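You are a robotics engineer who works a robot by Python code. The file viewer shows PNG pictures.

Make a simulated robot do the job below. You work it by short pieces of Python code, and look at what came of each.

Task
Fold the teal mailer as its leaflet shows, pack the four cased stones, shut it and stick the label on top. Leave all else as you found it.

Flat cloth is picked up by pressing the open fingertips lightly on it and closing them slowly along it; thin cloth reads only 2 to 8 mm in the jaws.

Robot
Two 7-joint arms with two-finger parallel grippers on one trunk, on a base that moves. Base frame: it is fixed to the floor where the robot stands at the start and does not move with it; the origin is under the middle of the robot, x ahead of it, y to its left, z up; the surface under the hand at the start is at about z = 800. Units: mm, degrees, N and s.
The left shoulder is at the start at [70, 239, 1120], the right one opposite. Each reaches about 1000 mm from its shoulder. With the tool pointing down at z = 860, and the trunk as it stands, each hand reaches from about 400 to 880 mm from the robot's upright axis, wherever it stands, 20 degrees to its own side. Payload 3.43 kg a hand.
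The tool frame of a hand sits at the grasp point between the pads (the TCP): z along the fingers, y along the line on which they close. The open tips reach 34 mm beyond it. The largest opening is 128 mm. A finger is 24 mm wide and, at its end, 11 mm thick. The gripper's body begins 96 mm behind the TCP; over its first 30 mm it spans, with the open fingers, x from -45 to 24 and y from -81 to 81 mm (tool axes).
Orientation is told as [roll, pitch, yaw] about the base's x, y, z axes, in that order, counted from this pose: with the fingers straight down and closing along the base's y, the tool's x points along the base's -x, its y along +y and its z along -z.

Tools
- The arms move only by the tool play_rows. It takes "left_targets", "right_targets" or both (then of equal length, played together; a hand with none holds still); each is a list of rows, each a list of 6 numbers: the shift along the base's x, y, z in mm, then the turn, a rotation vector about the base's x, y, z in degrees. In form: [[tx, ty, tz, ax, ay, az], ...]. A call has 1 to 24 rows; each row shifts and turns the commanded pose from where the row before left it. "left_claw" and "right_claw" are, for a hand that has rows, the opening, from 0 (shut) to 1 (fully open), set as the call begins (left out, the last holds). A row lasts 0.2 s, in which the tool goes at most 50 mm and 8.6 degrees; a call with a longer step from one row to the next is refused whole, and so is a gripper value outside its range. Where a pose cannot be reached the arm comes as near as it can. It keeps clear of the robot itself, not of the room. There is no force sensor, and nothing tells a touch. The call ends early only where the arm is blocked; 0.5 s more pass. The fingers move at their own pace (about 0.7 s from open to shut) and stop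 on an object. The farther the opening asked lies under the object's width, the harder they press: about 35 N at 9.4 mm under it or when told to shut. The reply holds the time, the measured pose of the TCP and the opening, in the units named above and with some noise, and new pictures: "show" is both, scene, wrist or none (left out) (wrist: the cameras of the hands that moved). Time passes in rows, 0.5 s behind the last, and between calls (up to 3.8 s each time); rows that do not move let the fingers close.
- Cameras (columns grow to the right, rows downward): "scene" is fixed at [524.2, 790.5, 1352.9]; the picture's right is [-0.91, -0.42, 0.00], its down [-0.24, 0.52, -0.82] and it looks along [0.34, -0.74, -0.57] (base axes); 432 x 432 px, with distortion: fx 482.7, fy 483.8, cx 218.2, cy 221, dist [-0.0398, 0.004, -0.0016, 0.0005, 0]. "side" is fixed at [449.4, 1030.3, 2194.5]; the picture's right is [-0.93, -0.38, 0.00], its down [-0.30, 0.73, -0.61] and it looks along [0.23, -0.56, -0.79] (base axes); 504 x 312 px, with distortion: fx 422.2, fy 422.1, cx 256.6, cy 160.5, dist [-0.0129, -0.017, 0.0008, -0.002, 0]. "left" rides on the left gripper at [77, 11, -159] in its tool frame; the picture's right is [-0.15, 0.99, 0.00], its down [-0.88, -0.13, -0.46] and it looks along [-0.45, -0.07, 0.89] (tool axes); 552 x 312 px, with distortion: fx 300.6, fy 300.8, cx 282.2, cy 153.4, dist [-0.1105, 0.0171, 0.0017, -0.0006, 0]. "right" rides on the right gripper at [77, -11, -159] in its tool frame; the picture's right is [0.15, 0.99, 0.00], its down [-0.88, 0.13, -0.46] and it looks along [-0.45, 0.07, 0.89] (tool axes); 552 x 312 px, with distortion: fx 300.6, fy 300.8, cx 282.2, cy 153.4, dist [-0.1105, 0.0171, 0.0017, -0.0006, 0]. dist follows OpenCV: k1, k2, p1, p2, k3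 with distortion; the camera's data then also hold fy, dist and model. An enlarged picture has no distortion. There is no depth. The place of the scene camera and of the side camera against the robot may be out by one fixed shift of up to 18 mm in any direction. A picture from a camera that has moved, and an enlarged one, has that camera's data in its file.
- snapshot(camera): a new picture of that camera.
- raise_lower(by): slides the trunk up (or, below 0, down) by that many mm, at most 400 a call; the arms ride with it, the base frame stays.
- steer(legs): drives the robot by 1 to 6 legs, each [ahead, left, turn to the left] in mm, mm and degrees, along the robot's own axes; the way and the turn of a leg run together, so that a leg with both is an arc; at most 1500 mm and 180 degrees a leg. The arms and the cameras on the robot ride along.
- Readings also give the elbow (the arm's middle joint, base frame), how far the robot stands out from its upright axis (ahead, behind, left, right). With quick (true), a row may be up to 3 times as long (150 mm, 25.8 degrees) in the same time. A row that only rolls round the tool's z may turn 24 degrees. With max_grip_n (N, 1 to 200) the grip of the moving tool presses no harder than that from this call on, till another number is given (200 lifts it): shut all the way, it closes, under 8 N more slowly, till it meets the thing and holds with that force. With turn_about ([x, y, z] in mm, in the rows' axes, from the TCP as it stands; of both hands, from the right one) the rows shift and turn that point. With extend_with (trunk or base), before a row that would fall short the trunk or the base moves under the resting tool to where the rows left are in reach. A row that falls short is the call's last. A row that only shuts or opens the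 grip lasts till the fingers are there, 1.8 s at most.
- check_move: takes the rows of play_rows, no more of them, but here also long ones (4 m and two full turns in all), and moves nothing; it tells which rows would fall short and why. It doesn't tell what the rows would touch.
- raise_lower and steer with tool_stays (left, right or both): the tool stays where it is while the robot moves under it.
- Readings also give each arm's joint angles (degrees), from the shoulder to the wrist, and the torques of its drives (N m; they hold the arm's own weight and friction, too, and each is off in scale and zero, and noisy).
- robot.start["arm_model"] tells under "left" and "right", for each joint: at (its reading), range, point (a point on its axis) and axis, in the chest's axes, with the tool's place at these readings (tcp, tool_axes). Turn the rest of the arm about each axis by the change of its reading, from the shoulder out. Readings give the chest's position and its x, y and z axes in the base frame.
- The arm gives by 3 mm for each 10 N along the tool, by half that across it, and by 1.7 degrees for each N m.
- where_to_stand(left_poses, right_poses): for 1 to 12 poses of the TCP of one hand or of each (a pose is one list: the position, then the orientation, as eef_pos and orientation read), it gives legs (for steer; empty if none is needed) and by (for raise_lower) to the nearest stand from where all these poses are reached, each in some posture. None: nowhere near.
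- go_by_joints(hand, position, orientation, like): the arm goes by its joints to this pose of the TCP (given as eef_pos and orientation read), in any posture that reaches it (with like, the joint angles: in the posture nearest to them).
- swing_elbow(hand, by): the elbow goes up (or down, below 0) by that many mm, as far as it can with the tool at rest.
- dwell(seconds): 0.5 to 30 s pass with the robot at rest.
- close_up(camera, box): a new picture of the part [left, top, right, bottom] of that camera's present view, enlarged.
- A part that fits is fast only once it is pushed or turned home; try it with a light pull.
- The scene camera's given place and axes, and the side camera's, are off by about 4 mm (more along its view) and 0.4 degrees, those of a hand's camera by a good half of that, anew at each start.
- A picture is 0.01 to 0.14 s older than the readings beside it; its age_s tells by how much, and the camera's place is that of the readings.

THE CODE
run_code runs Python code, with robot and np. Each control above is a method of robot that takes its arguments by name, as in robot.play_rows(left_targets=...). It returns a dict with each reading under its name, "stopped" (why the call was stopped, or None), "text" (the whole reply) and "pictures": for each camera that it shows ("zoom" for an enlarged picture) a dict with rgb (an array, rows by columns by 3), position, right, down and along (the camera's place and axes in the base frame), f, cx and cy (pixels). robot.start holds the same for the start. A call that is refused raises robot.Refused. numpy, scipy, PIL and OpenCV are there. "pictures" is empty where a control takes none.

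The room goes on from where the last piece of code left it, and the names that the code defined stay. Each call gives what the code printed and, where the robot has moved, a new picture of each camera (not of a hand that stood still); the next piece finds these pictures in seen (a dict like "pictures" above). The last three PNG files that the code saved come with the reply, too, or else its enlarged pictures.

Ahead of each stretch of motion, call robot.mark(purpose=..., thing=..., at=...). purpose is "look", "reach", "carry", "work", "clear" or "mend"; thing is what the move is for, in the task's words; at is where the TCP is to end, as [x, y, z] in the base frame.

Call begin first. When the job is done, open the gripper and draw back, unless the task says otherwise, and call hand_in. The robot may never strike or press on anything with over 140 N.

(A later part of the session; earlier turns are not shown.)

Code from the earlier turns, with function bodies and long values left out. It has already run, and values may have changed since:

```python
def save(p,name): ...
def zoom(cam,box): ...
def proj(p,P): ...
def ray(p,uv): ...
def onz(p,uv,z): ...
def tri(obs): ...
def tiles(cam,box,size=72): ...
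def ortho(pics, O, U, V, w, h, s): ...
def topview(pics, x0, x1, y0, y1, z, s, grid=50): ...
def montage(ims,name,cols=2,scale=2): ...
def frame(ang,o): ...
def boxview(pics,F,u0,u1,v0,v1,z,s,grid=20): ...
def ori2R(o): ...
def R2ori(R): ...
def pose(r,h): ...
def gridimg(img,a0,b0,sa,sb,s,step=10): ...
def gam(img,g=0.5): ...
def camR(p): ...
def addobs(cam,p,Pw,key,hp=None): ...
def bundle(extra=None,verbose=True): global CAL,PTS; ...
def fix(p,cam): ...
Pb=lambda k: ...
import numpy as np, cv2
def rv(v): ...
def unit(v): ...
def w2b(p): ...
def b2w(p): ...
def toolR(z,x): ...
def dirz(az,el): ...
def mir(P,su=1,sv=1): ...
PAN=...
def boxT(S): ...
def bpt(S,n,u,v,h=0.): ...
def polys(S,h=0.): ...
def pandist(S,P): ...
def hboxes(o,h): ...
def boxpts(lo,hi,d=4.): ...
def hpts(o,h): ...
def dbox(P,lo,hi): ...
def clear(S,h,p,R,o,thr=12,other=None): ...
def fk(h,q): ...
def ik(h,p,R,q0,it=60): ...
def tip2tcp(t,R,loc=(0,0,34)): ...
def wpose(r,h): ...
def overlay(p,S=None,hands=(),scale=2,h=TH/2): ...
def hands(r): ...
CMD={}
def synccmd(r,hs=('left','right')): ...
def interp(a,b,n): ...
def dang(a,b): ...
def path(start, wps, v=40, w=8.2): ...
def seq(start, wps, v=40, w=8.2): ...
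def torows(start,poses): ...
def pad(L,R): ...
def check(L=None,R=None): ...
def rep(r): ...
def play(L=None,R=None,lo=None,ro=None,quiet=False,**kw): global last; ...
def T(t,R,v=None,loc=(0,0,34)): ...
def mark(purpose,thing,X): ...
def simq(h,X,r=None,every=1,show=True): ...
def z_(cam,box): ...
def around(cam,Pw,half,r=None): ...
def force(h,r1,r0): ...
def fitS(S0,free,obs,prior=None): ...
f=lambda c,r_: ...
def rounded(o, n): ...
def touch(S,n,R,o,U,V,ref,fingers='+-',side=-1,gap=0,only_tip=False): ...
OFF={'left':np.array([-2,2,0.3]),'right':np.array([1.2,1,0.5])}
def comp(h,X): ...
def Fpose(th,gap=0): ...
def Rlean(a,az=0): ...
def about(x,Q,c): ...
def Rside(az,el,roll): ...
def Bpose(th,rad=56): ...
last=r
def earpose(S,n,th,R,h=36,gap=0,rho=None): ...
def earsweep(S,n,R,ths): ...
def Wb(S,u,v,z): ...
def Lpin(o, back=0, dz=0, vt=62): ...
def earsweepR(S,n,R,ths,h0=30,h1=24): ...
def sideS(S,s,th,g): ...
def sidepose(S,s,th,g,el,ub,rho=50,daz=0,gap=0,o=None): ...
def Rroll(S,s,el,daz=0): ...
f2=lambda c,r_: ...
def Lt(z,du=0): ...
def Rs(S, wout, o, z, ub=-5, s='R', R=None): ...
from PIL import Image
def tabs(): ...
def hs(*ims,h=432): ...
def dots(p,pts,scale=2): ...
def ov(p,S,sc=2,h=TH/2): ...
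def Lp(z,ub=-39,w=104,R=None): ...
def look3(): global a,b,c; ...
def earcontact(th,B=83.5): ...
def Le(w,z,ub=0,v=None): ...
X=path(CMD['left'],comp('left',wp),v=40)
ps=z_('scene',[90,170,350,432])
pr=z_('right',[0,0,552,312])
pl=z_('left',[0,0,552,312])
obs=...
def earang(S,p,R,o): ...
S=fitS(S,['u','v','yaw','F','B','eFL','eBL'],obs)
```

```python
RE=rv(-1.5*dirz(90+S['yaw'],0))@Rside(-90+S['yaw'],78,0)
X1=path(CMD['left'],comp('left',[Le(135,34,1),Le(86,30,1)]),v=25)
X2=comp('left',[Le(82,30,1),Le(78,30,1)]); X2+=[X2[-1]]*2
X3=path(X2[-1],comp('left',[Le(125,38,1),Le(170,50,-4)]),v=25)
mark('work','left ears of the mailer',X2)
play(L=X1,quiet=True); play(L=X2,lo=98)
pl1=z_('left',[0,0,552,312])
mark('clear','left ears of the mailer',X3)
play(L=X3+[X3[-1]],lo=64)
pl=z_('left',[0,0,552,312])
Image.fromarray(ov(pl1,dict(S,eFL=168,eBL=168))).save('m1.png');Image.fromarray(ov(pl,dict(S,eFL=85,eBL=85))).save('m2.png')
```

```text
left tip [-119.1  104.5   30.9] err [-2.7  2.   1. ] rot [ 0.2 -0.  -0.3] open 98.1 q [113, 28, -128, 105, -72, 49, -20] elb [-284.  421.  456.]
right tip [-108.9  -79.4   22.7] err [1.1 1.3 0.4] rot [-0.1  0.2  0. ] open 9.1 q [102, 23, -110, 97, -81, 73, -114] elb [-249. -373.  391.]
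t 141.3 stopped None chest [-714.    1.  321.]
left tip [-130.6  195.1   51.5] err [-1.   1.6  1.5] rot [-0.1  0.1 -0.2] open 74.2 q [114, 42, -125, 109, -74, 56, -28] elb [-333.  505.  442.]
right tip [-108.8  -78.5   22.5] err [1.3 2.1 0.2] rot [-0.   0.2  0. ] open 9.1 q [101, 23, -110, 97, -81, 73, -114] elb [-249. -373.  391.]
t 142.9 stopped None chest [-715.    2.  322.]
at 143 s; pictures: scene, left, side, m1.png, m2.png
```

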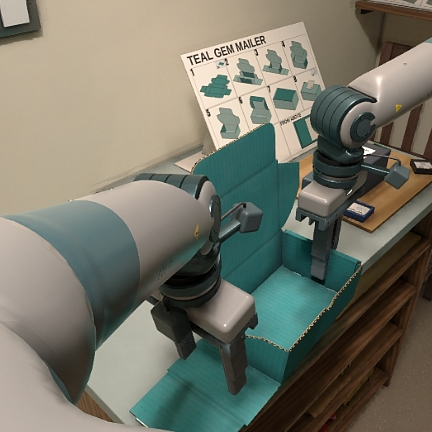

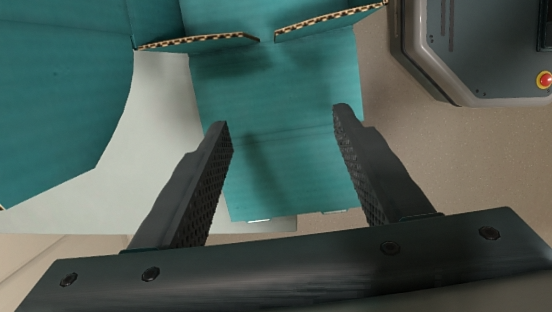

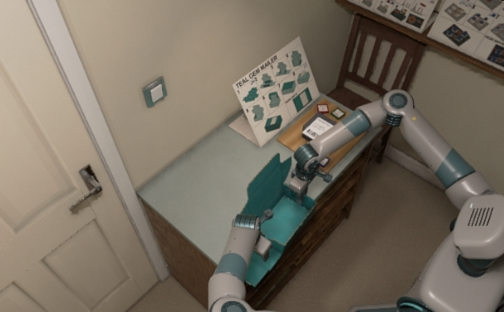

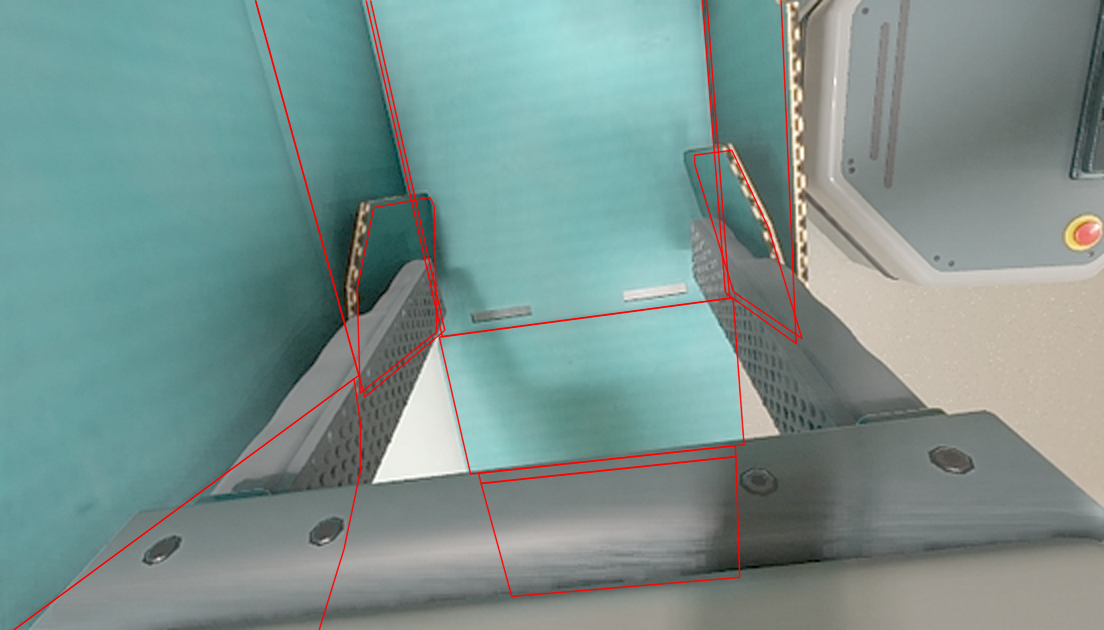

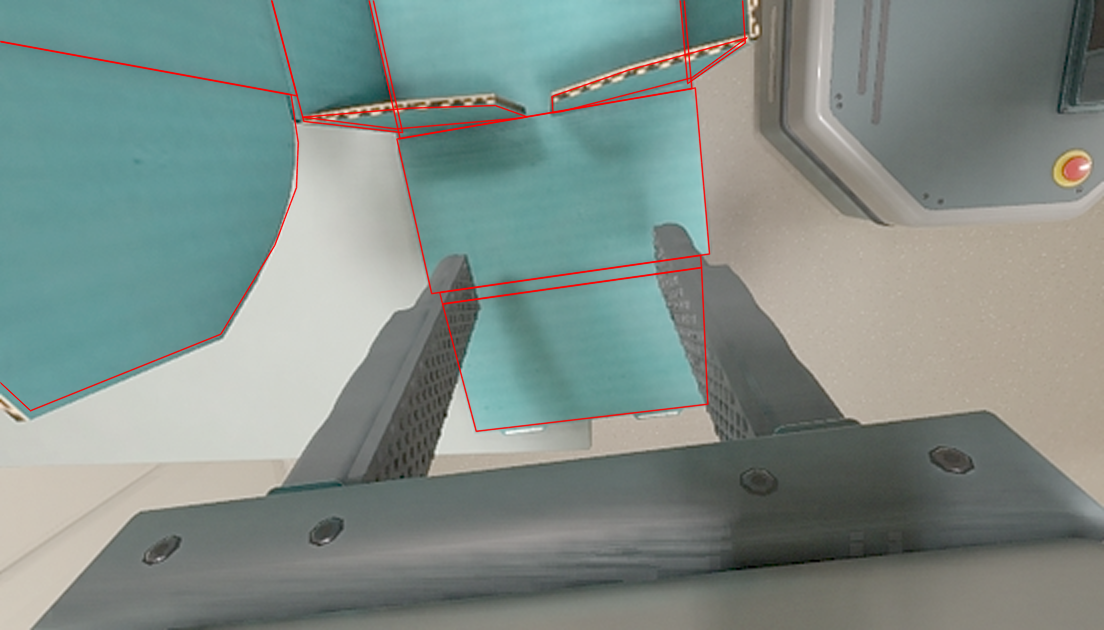

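```python
S.update(eFL=85,eBL=85,sR=88,iR=92,oR=90)
OL=64
def sp(th,g,el,ub,rho=50,gap=0): return sidepose(S,'L',th,g,el,ub,rho=rho,gap=gap,o=OL)
def tipof(x): return x[0]+x[1][:,2]*34
def inbox(P): return rv([0,0,-S['yaw']])@(P-np.array([S['u'],S['v'],0]))
keys=[(0,0,50,-94,50,8),(0,0,50,-52,50,5),(15,0,50,-52,50,0),(30,0,53,-50,50,0),(45,0,58,-42,50,0),(60,0,65,-32,50,0),(75,0,72,-22,50,0),(89,0,78,-14,50,0),(90,22,83,-8,50,0),(90,45,88,-5,50,0),(90,68,90,-5,50,0),(90,90,90,-5,50,0)]
K=[sp(*k) for k in keys]
pR,RR=wpose(last,'right')
for k,x in zip(keys,K):
    S3=sideS(S,'L',k[0],k[1]); S3.update(eFL=88,eBL=88)
    print(k,inbox(tipof(x)).round(0),[c for c in clear(S3,'left',x[0],x[1],OL,9,other=('right',pR,RR,9))])
Rm=interp(CMD['left'],K[0],2)[0][1]
pre=[T(Wb(S,-55,215,75),interp(CMD['left'],K[0],20)[10][1]),(K[0][0]+[-6,0,50],interp(CMD['left'],K[0],20)[17][1]),K[0]+(25,)]
XA=path(CMD['left'],comp('left',pre),v=40)
for i,x in enumerate(XA): print(i,inbox(tipof(x)).round(0),clear(S,'left',x[0],x[1],70,10))
simq('left',XA+K[1:],every=2); check(L=XA+K[1:])
```

```text
(0, 0, 50, -94, 50, 8) [-94. 269. -36.] []
(0, 0, 50, -52, 50, 5) [-52. 269. -60.] [('tip-', 'iL', 2.0), ('fin-', 'iL', 5.1)]
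(15, 0, 50, -52, 50, 0) [-52. 269. -10.] [('tip-', 'iL', -0.8)]
(30, 0, 53, -50, 50, 0) [-50. 259.  30.] [('tip-', 'iL', -0.4)]
(45, 0, 58, -42, 50, 0) [-42. 240.  64.] [('tip-', 'iL', -0.0)]
(60, 0, 65, -32, 50, 0) [-32. 214.  92.] [('tip-', 'iL', -0.2)]
(75, 0, 72, -22, 50, 0) [-22. 184. 112.] [('tip-', 'iL', -0.3)]
(89, 0, 78, -14, 50, 0) [-14. 154. 121.] [('tip-', 'iL', -0.7)]
(90, 22, 83, -8, 50, 0) [ -8. 131. 122.] [('tip-', 'iL', -1.2)]
(90, 45, 88, -5, 50, 0) [ -5. 114. 115.] [('tip-', 'iL', -1.1)]
(90, 68, 90, -5, 50, 0) [ -5. 101. 100.] [('tip-', 'iL', -1.2)]
(90, 90, 90, -5, 50, 0) [-5. 95. 81.] [('tip-', 'iL', -0.0)]
0 [-10. 175.  54.] []
1 [-17. 182.  57.] []
2 [-25. 189.  61.] []
3 [-32. 196.  65.] []
4 [-40. 202.  69.] []
5 [-48. 209.  73.] []
6 [-57. 218.  70.] []
7 [-67. 231.  55.] []
8 [-78. 244.  40.] []
9 [-88. 257.  26.] []
10 [-97. 269.  10.] []
11 [-95. 268. -13.] []
12 [-93. 267. -36.] []
0 [ 105.   47. -112.  111.  -81.   62.  -32.] 0.0 0.0 [-344.  535.  391.]
2 [ 96.  55. -99. 116. -86.  65. -46.] 0.0 0.0 [-377.  573.  347.]
4 [ 91.  61. -92. 120. -86.  64. -63.] 0.0 0.0 [-412.  599.  325.]
6 [ 86.  67. -88. 121. -83.  62. -83.] 0.0 0.0 [-450.  621.  309.]
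8 [  77.   72.  -85.  121.  -78.   57. -108.] 0.0 0.0 [-493.  640.  290.]
10 [  68.   76.  -81.  118.  -72.   54. -135.] 0.0 0.0 [-524.  649.  277.]
12 [  57.   73.  -75.  113.  -70.   53. -150.] 0.0 0.0 [-516.  642.  247.]
14 [  54.   69.  -64.  107.  -70.   62. -149.] 0.0 0.0 [-495.  631.  229.]
16 [  65.   64.  -62.  111.  -77.   74. -132.] 0.0 0.0 [-449.  614.  247.]
18 [  83.   51.  -73.  110.  -82.   86. -116.] 0.0 0.0 [-357.  554.  298.]
20 [  97.   39.  -89.  105.  -81.   87. -108.] 0.0 0.0 [-298.  484.  364.]
22 [ 101.   31.  -99.  102.  -81.   85. -105.] 0.0 0.0 [-270.  431.  392.]
23 [ 100.   30. -100.  102.  -82.   83. -104.] 0.0 0.0 [-267.  426.  386.]
left 24 every row is in reach
at 143 s; pictures: scene, side
```

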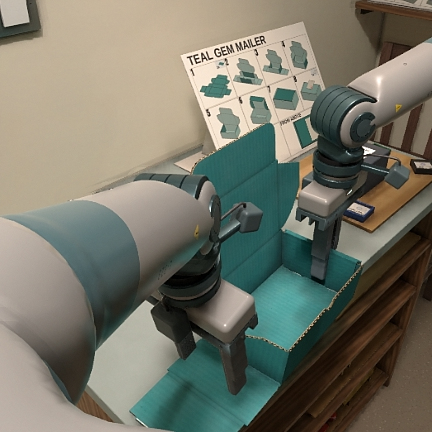

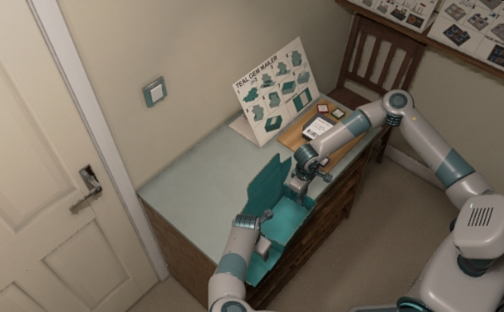

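```python
K[1]=sp(0,0,50,-52,50,8); K[0]=(K[1][0]-42*dirz(S['yaw'],0),K[1][1])
I=interp(CMD['left'],K[0],20)
pre=[T(Wb(S,-55,220,72),I[10][1]),(K[0][0]+[-4,0,62],I[17][1]),K[0]+(32,),K[1]+(16,)]
XA=path(CMD['left'],comp('left',pre),v=40)
for i,x in enumerate(XA): 
    c_=clear(S,'left',x[0],x[1],66,8)
    if c_: print(i,inbox(tipof(x)).round(0),c_)
mark('reach','left side wall of the mailer',XA)
play(L=XA+[XA[-1]],lo=OL,max_grip_n=200)
ps=z_('scene',[90,170,350,432]); pl=z_('left',[0,0,552,312])
Image.fromarray(ov(ps,S)).save('m1.png');Image.fromarray(ov(pl,S)).save('m2.png')
```

```text
12 [-82. 267. -63.] [('tip-', 'iL', 8.0)]
13 [-66. 267. -63.] [('tip-', 'iL', 1.6), ('fin-', 'iL', 1.7)]
14 [-51. 267. -63.] [('tip-', 'iL', 1.6), ('fin-', 'iL', 1.7)]
left tip [-188.7  289.6  -63.8] err [-2.6  1.9 -0.6] rot [-0.2 -0.  -0.1] open 63.8 q [88, 68, -116, 104, -55, 42, -164] elb [-461.  625.  302.]
right tip [-108.5  -78.6   22.8] err [1.5 2.  0.5] rot [-0.   0.2 -0.6] open 9.1 q [101, 23, -111, 97, -81, 73, -114] elb [-247. -377.  391.]
t 146.8 stopped None chest [-715.    3.  322.]
at 147 s; pictures: scene, left, side, m1.png, m2.png
```

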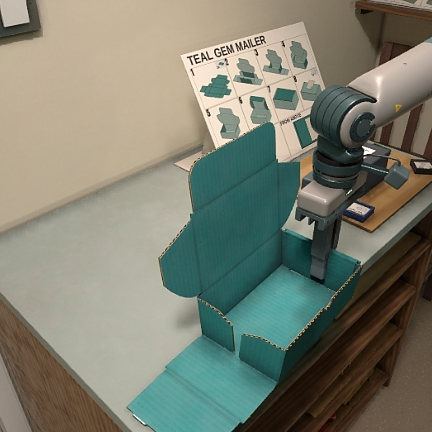

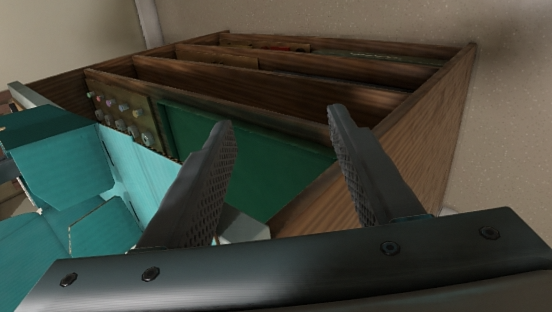

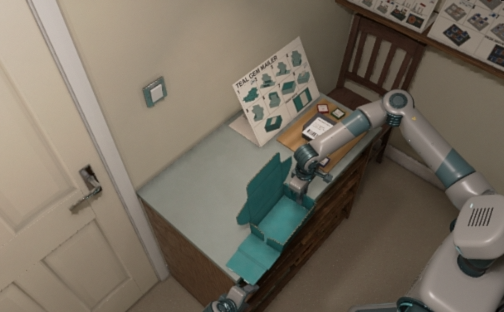

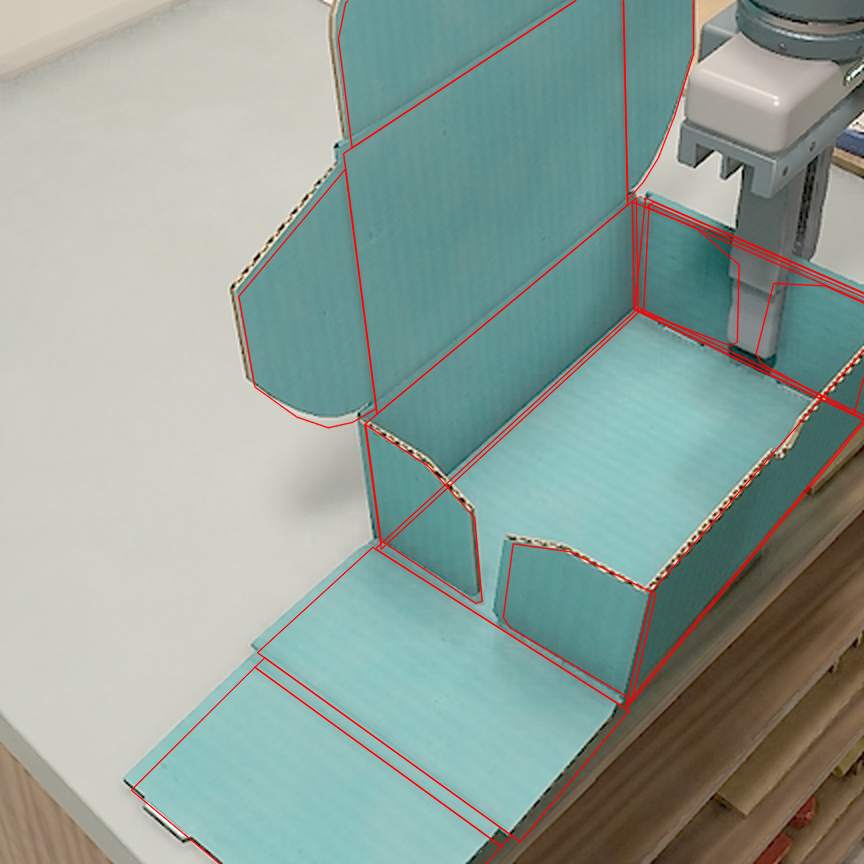

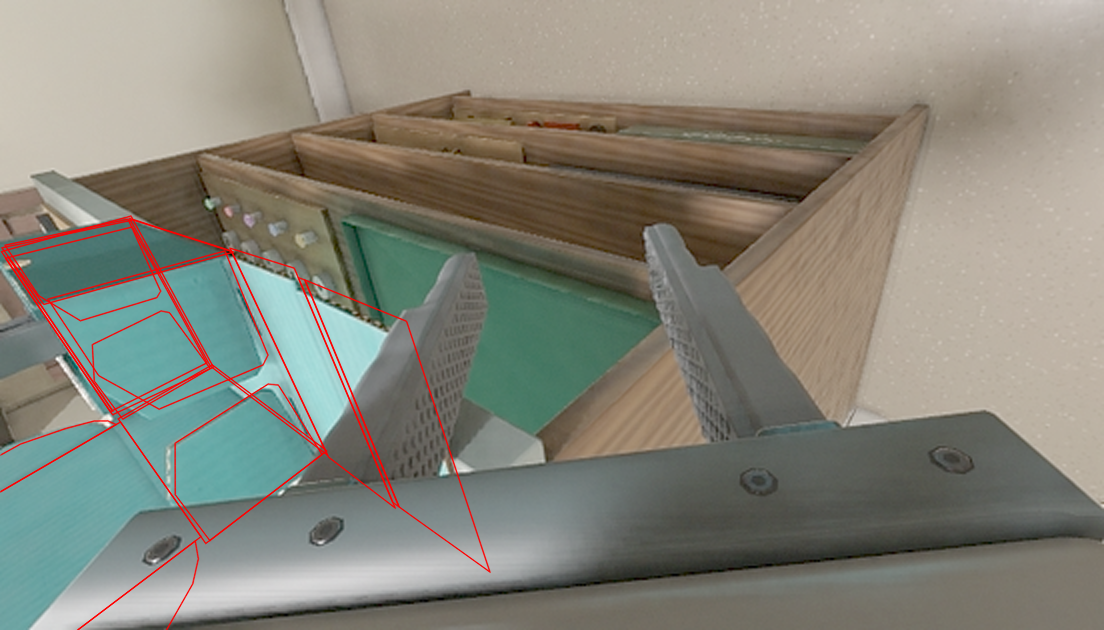

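```python
obs=[(ps,f2(124,782),'iL',61.2,260,1.4),(ps,f2(252,646),'oL',68.5,182.7,1.4),(ps,f2(616,708),'oL',-68.5,108.5,1.4),(ps,f2(651,590),'F',-140,106,0),(ps,f2(362,420),'eBL',138,105.7,0),
(ps,f2(231,288),'dL',241,161.5,0),(ps,f2(472,511),'eBL',122,168,0),(ps,f2(508,537),'eFL',-122,168,0),(ps,f2(648,193),'oR',68.5,-182.7,0),(pl,f2(131,218),'F',-67,-106,-1.4),(pl,f2(229,251),'oL',-68.5,108.5,0)]
S1=fitS(dict(S,oL=0),['u','v','yaw','F','B','eFL','eBL','oL'],obs)
pd=around('side',Wb(S,-30,250,0),22); pl2=z_('left',[100,100,280,260])
Image.fromarray(ov(pd,S1)).save('m1.png');Image.fromarray(ov(pl2,S1)).save('m2.png'); Image.fromarray(ov(ps,S1)).save('m3.png')
p,R=wpose(last,'left'); print(clear(S1,'left',p,R,64,8))
```

```text
{'u': -109.7, 'v': 25.5, 'yaw': 4.4, 'F': 84.7, 'B': 84.3, 'eFL': 86.0, 'eBL': 87.5, 'oL': -0.7} res [0.4 0.3 2.3 0.8 0.9 0.6 0.4 0.5 0.8 1.  2.9]
[('tip-', 'iL', 3.6), ('fin-', 'iL', 4.3)]
at 147 s; pictures: m1.png, m2.png, m3.png
```

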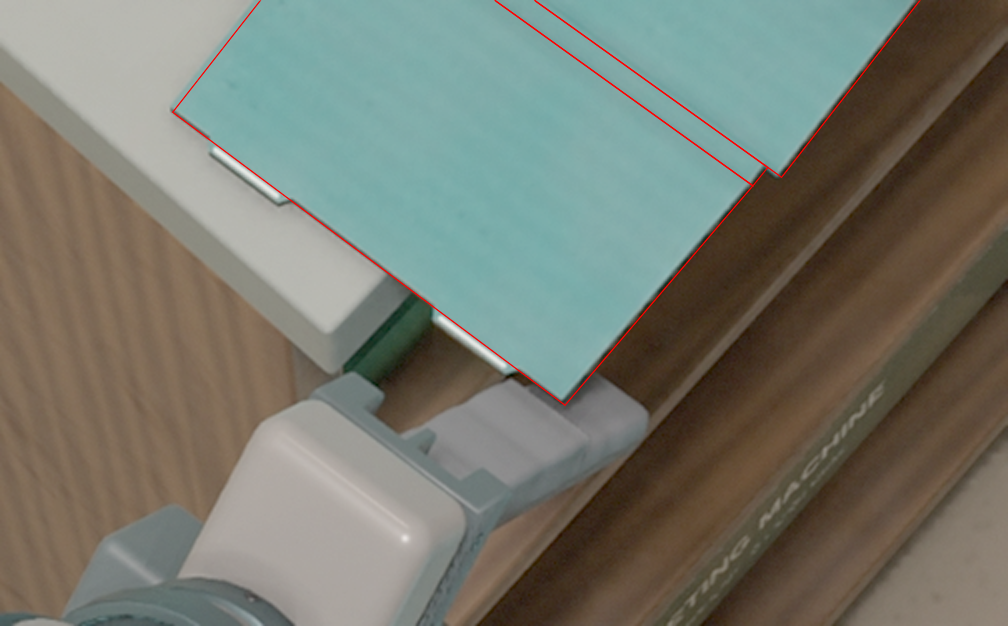

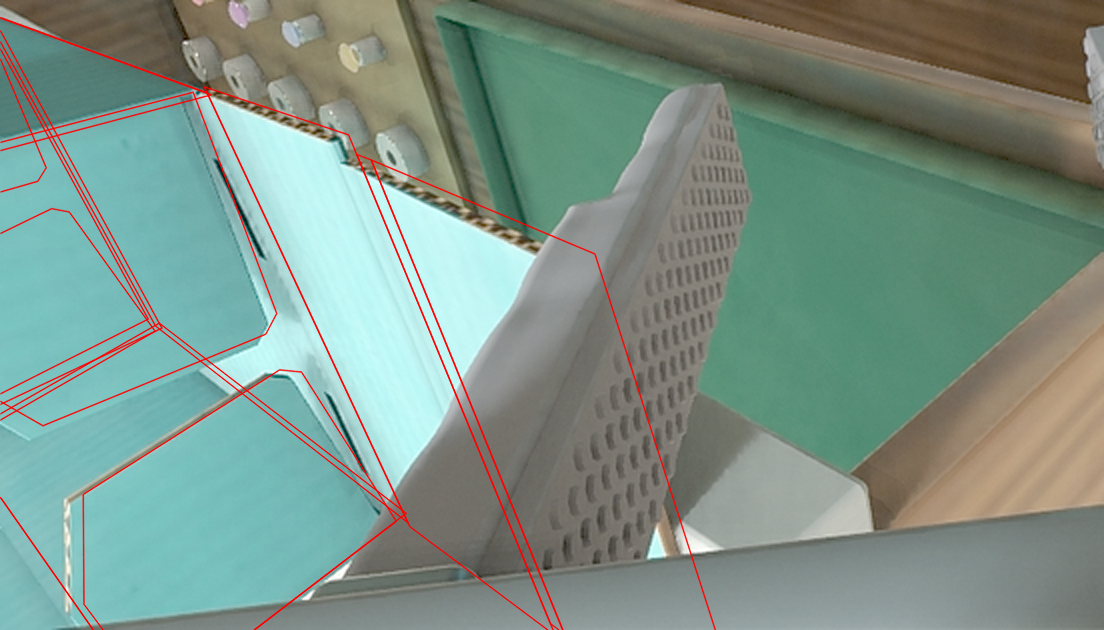

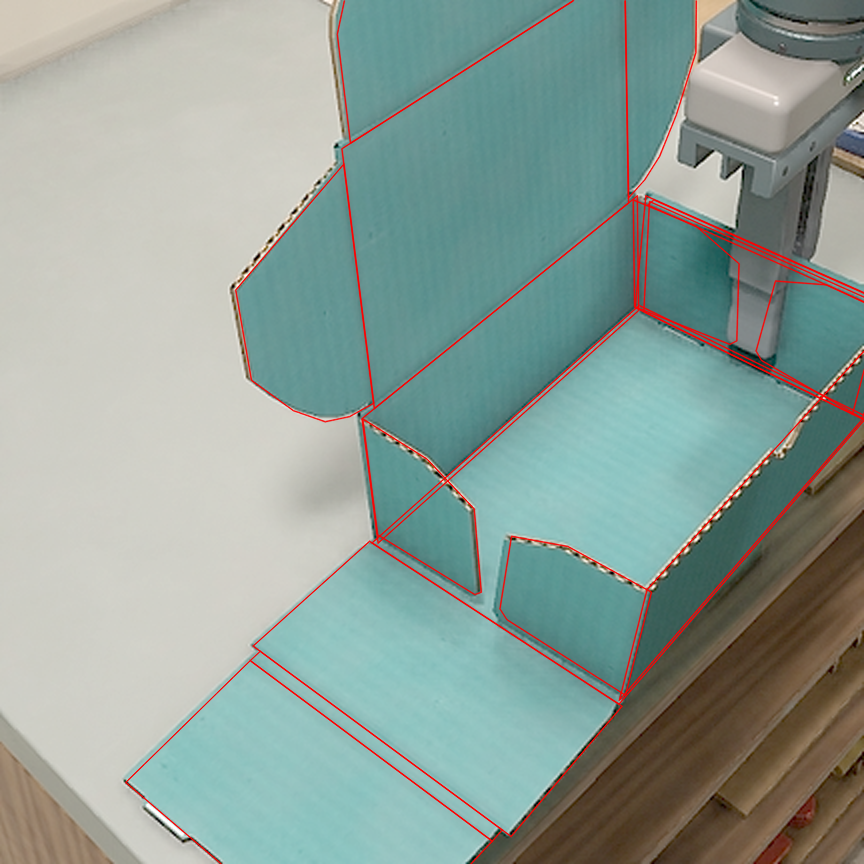

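```python
S=dict(S1,oL=0,yaw=4.7,u=-110.5)
keys=[(0,0,50,-47,50,15),(12,0,50,-46,50,0),(30,0,53,-46,50,0),(45,0,58,-40,50,0),(60,0,65,-32,50,0),(75,0,72,-22,50,0),(88,0,78,-14,50,0)]
K=[sp(*k) for k in keys]
p0,R0=CMD['left']
XB=[(p0+[0,1,-6],R0)]+path((p0+[0,1,-6],R0),comp('left',[K[0]+(14,)]+K[1:]),v=22,w=6)
for i,x in enumerate(XB): print(i,inbox(tipof(x)).round(0),[c for c in clear(S,'left',x[0],x[1],64,9) if c[1] not in('iL','oL','sL')])
mark('work','left side wall of the mailer',XB)
play(L=XB+[XB[-1]])
ps=z_('scene',[90,170,350,432]); pl=z_('left',[0,0,552,312]); pr=z_('right',[300,0,552,312])
S3=dict(sideS(S,'L',88,0),eFL=88,eBL=88)
Image.fromarray(ov(ps,S3)).save('m1.png');Image.fromarray(ov(pl,S3)).save('m2.png')
```

```text
0 [-54. 269. -69.] []
1 [-45. 267. -62.] []
2 [-45. 268. -41.] []
3 [-45. 268. -20.] []
4 [-45. 264.   0.] []
5 [-45. 259.  21.] []
6 [-43. 252.  39.] []
7 [-40. 243.  57.] []
8 [-36. 231.  72.] []
9 [-32. 218.  86.] []
10 [-28. 204.  98.] []
11 [-23. 188. 108.] []
12 [-18. 172. 115.] []
13 [-13. 154. 121.] []
left tip [-138.2  180.8  120.3] err [-2.3  2.8 -0.6] rot [-0.   0.2 -0.3] open 64.0 q [116, 42, -117, 108, -68, 65, -118] elb [-338.  504.  464.]
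right tip [-108.9  -79.9   23.2] err [1.1 0.8 0.9] rot [-0.2  0.1 -0.2] open 9.1 q [101, 23, -111, 97, -81, 73, -114] elb [-249. -375.  388.]
t 150.7 stopped None chest [-714.    1.  323.]
at 151 s; pictures: scene, left, side, m1.png, m2.png
```

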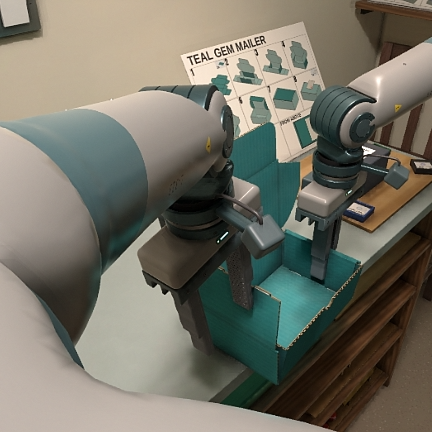

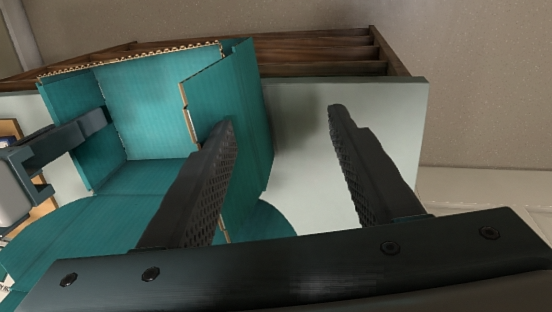

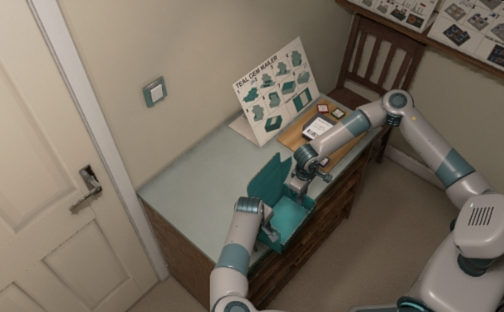

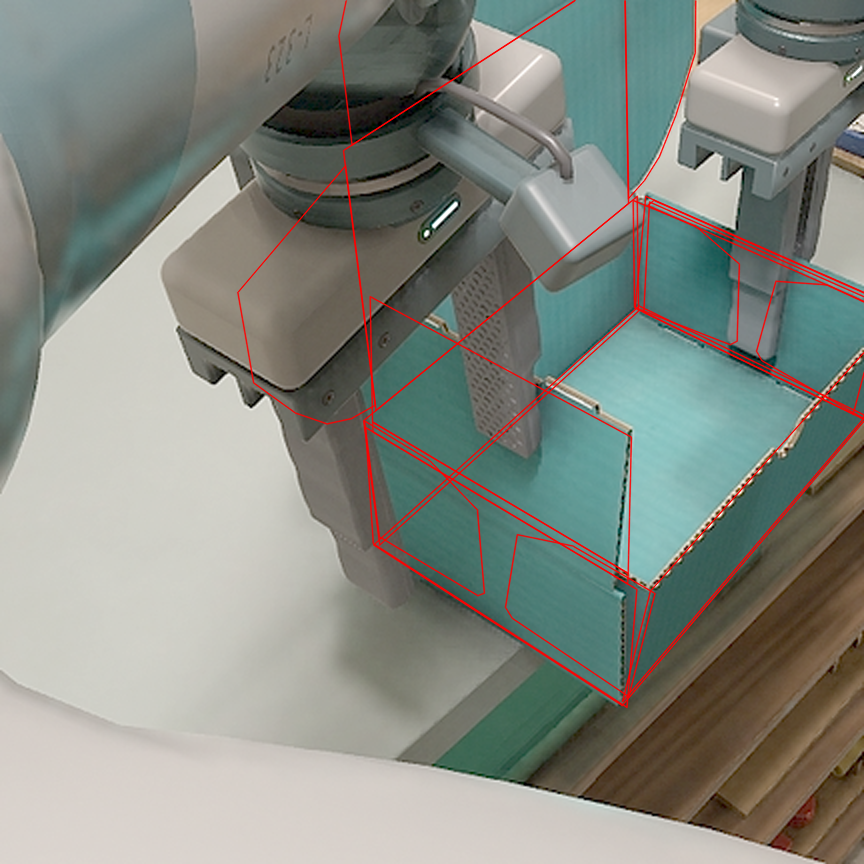

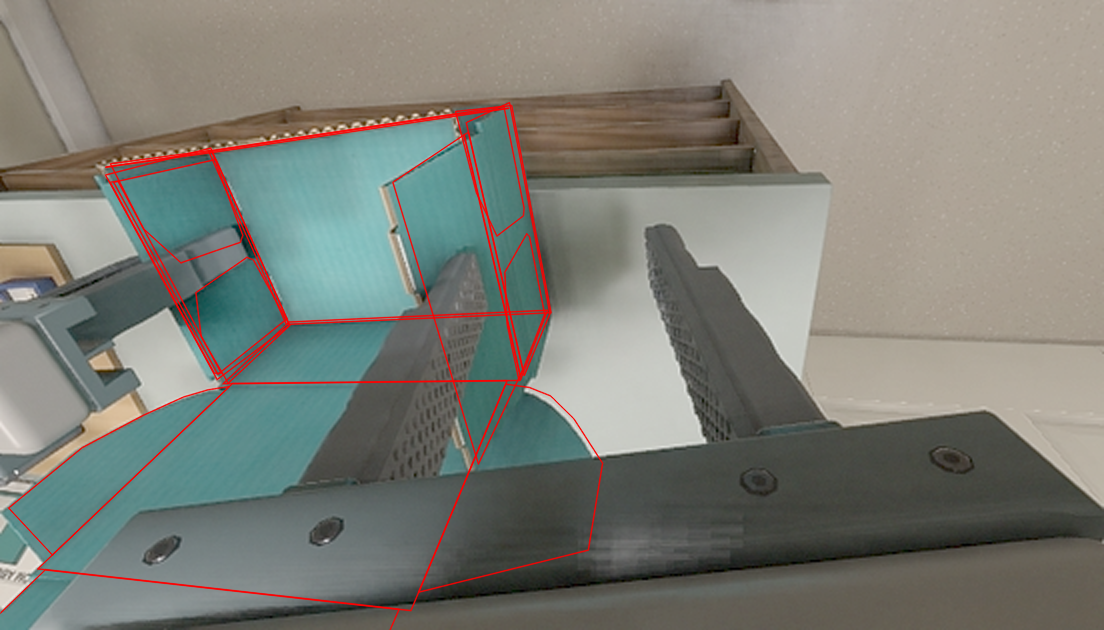

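```python
S.update(eFL=90,eBL=90)
LV=Rroll(S,'L',90)
def Ls(wout,o,z,ub=-5): return Rs(S,wout,o,z,ub,'L',LV)
keys=[(90,22,83,-8,50,0),(90,45,88,-5,50,0),(90,68,90,-5,48,0)]
K=[sp(*k) for k in keys]+[Ls(122,64,84),Ls(115,64,70),Ls(114,64,50)]
XC=path(CMD['left'],comp('left',K),v=14,w=6)
def gfit(x,o):
    P=rounded(o,'-')@x[1].T+x[0]+OFF['left']
    for g in range(178,0,-1):
        S3=sideS(S,'L',90,g); Rn,t=boxT(S3)['iL']; q=(P-t)@Rn
        m=(q[:,1]>188.7)&(q[:,1]<260)&(q[:,2]>-1.4)
        if m.any(): return g+1, q[m][:,1].mean().round(0)-188.7
for i,x in enumerate(XC): print(i,inbox(tipof(x)).round(0),gfit(x,64),[c for c in clear(sideS(S,'L',90,90),'left',x[0],x[1],64,5) if c[1] not in('iL','sL')])
mark('work','left inner wall of the mailer',XC)
play(L=XC+[XC[-1]])
ps=z_('scene',[150,200,370,420]); pl=z_('left',[0,0,552,312]); pr=z_('right',[300,0,552,312])
S3=sideS(S,'L',90,120)
Image.fromarray(ov(ps,S3)).save('m1.png');Image.fromarray(ov(pl,S3)).save('m2.png'); Image.fromarray(gam(pr['rgb'])).save('m3.png')
```

```text
0 [-10. 142. 121.] (9, np.float64(49.30000000000001)) []
1 [ -7. 130. 122.] (22, np.float64(50.30000000000001)) []
2 [ -5. 119. 117.] (37, np.float64(50.30000000000001)) []
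3 [ -4. 109. 110.] (52, np.float64(48.30000000000001)) []
4 [ -4. 101.  99.] (68, np.float64(47.30000000000001)) []
5 [-4. 92. 89.] (82, np.float64(50.30000000000001)) []
6 [-4. 85. 77.] (95, np.float64(52.30000000000001)) []
7 [-4. 81. 64.] (108, np.float64(55.30000000000001)) [('tip+', 'oL', 3.1)]
8 [-4. 80. 50.] (120, np.float64(60.30000000000001)) [('tip+', 'oL', 2.4)]
left tip [-122.6  106.7   51.4] err [-1.8  1.7  1.4] rot [-0.3  0.2 -0.1] open 63.9 q [112, 23, -122, 102, -73, 64, -107] elb [-269.  383.  459.]
right tip [-108.8  -80.4   23. ] err [1.1 0.3 0.7] rot [-0.1 -0.  -0.2] open 9.1 q [101, 23, -111, 97, -82, 73, -114] elb [-250. -375.  393.]
t 153.1 stopped None chest [-713.    1.  322.]
at 153 s; pictures: scene, left, side, m1.png, m2.png, m3.png
```

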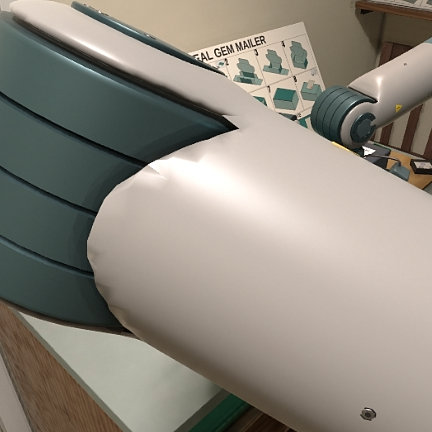

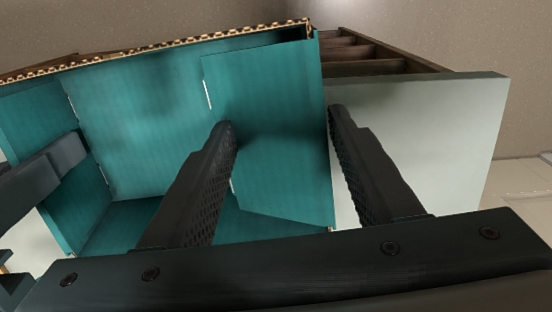

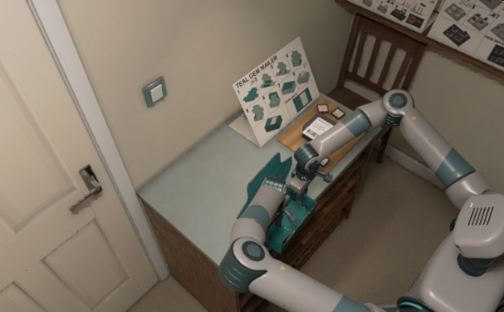

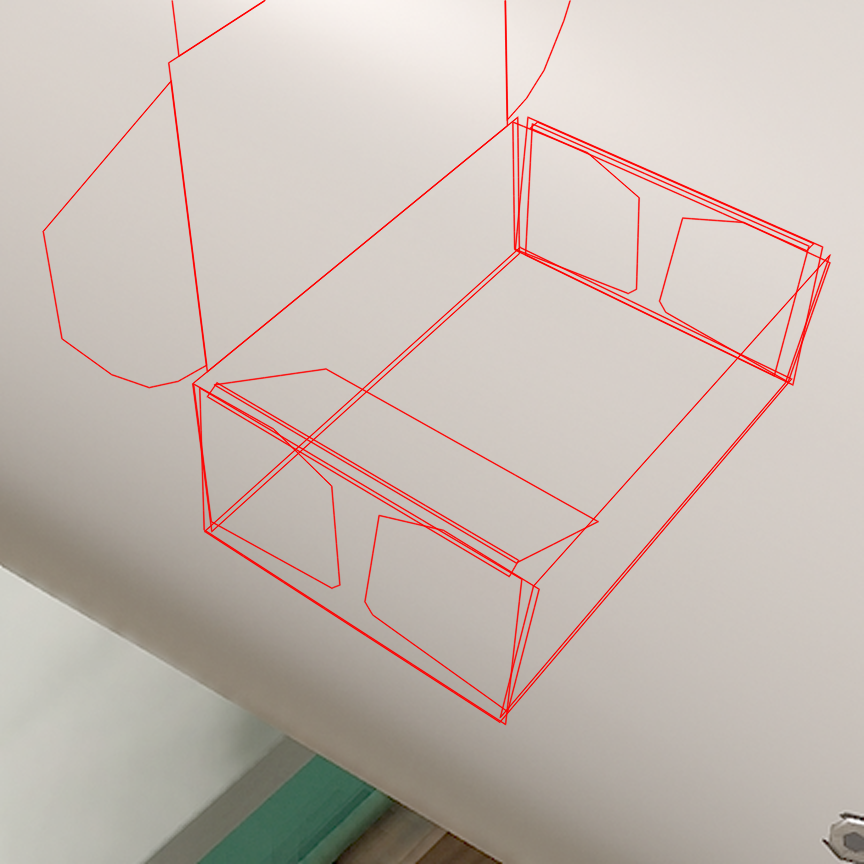

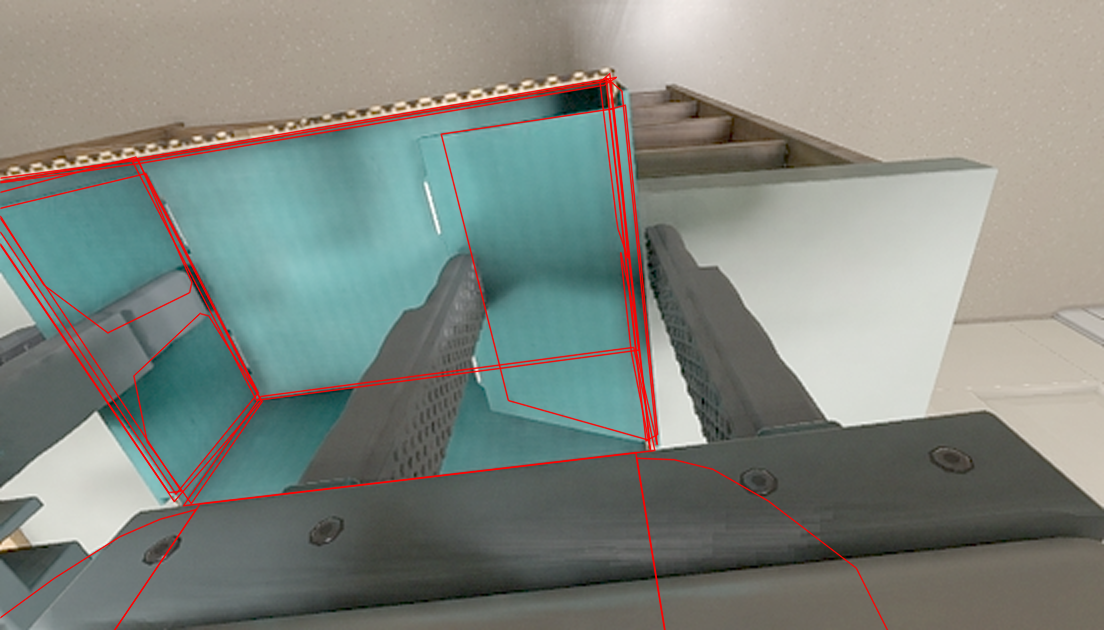

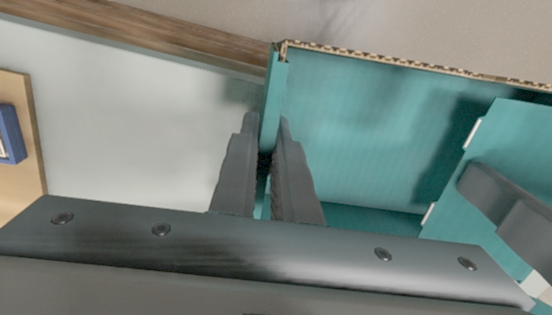

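```python
steps=[(None,64,[(117,44),(122,37)]),(46,46,[(118,32),(122,27)]),(28,28,[(116,25),(119,24)]),(14,14,[(112.5,24)])]
mark('work','left inner wall of the mailer',[Ls(112.5,14,24)])
for lo,o,ws in steps:
    X=comp('left',[Ls(w,o,z) for w,z in ws]); play(L=X+[X[-1]],lo=lo,quiet=True)
    p,R=wpose(last,'left'); print(o,last['left_opening'],inbox(p+R[:,2]*34).round(1),(p-CMD['left'][0]).round(1))
rep(last)
pl=z_('left',[0,0,552,312]); pr=z_('right',[440,90,552,230])
S3=sideS(S,'L',90,175)
Image.fromarray(ov(pl,S3)).save('m2.png'); Image.fromarray(cv2.resize(gam(pr['rgb']),None,fx=2,fy=2)).save('m3.png')
```

```text
64 64.0 [-5.4 88.9 38.1] [-1.6  0.8  1.1]
46 46.4 [-4.9 97.4 28.4] [-1.3  0.2  1.4]
28 28.9 [ -6.3 102.8  25. ] [-2.7 -0.4  1. ]
14 17.3 [ -5.8 103.9  25.4] [-2.2  0.4  1.4]
left tip [-124.8  128.6   25.4] err [-2.2  0.4  1.4] rot [-0.8  0.   0. ] open 17.3 q [110, 26, -123, 103, -76, 62, -107] elb [-270.  404.  441.]
right tip [-109.5  -78.9   22.5] err [0.5 1.6 0.2] rot [ 0.1  0.2 -0.2] open 9.1 q [101, 23, -111, 97, -82, 73, -114] elb [-248. -375.  393.]
t 156.5 stopped None chest [-713.    1.  322.]
at 157 s; pictures: scene, left, side, m2.png, m3.png
```

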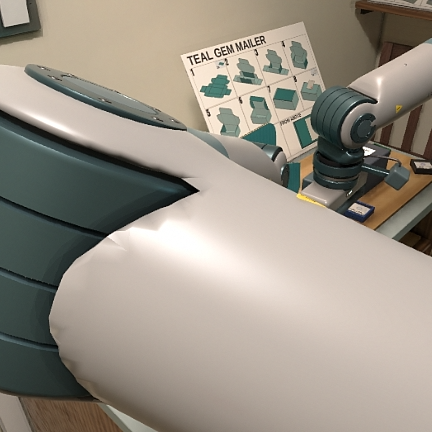

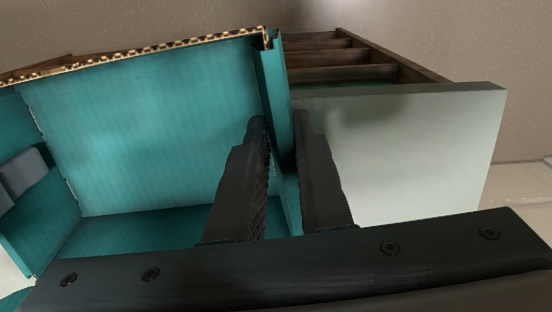

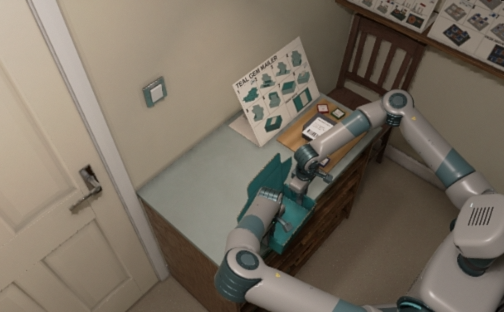

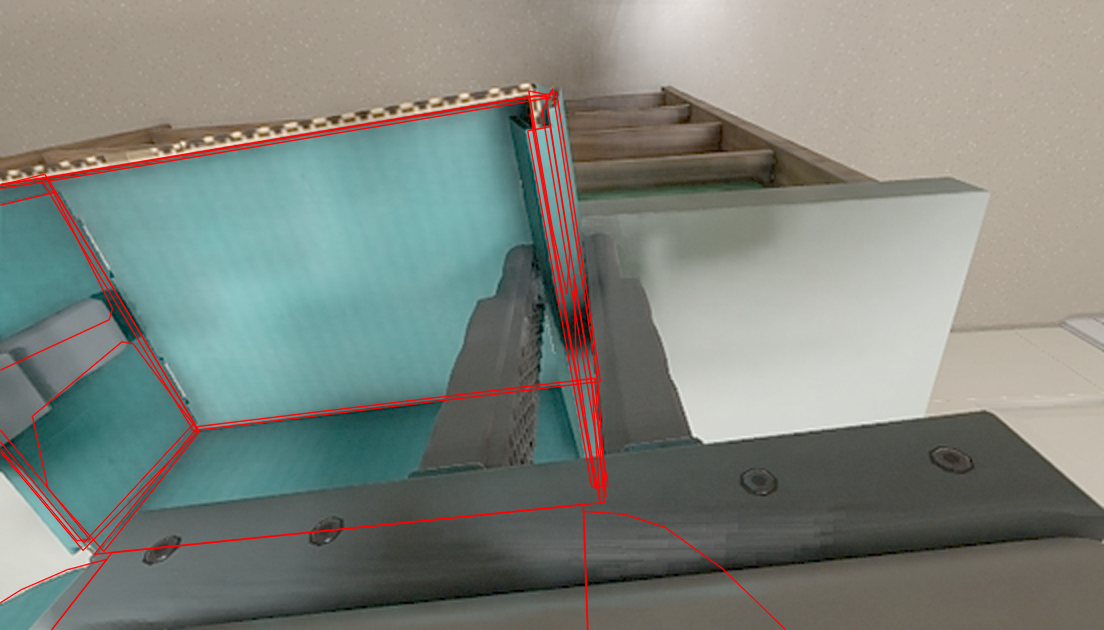

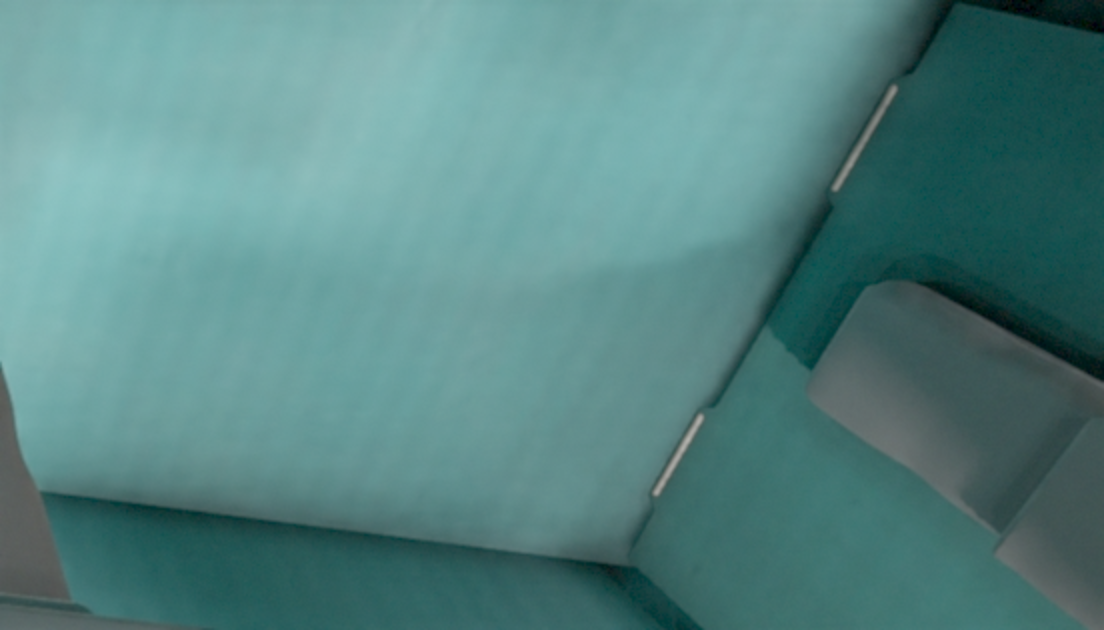

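```python
a=around('right',Wb(S,-33,97,4),12); b=around('left',Wb(S,-62,104,72),25); c=around('left',Wb(S,33,-101,4),14)
Image.fromarray(cv2.resize(gam(a['rgb']),None,fx=2,fy=2,interpolation=cv2.INTER_CUBIC)).save('m1.png');Image.fromarray(cv2.resize(gam(b['rgb']),None,fx=2,fy=2,interpolation=cv2.INTER_CUBIC)).save('m2.png');Image.fromarray(cv2.resize(gam(c['rgb']),None,fx=2,fy=2,interpolation=cv2.INTER_CUBIC)).save('m3.png')
P=Wb(S,-33,97,2.8); u0=proj(a,w2b(P))*2
print(u0.round(0),[( (proj(a,w2b(Wb(S,-33+d[0],97+d[1],2.8+d[2])))*2-u0).round(1)) for d in np.eye(3)])
```

```text
[515. 308.] [array([-14.8,  24.6]), array([24.6,  3.9]), array([21.3,  9.6])]
at 157 s; pictures: m1.png, m2.png, m3.png
```

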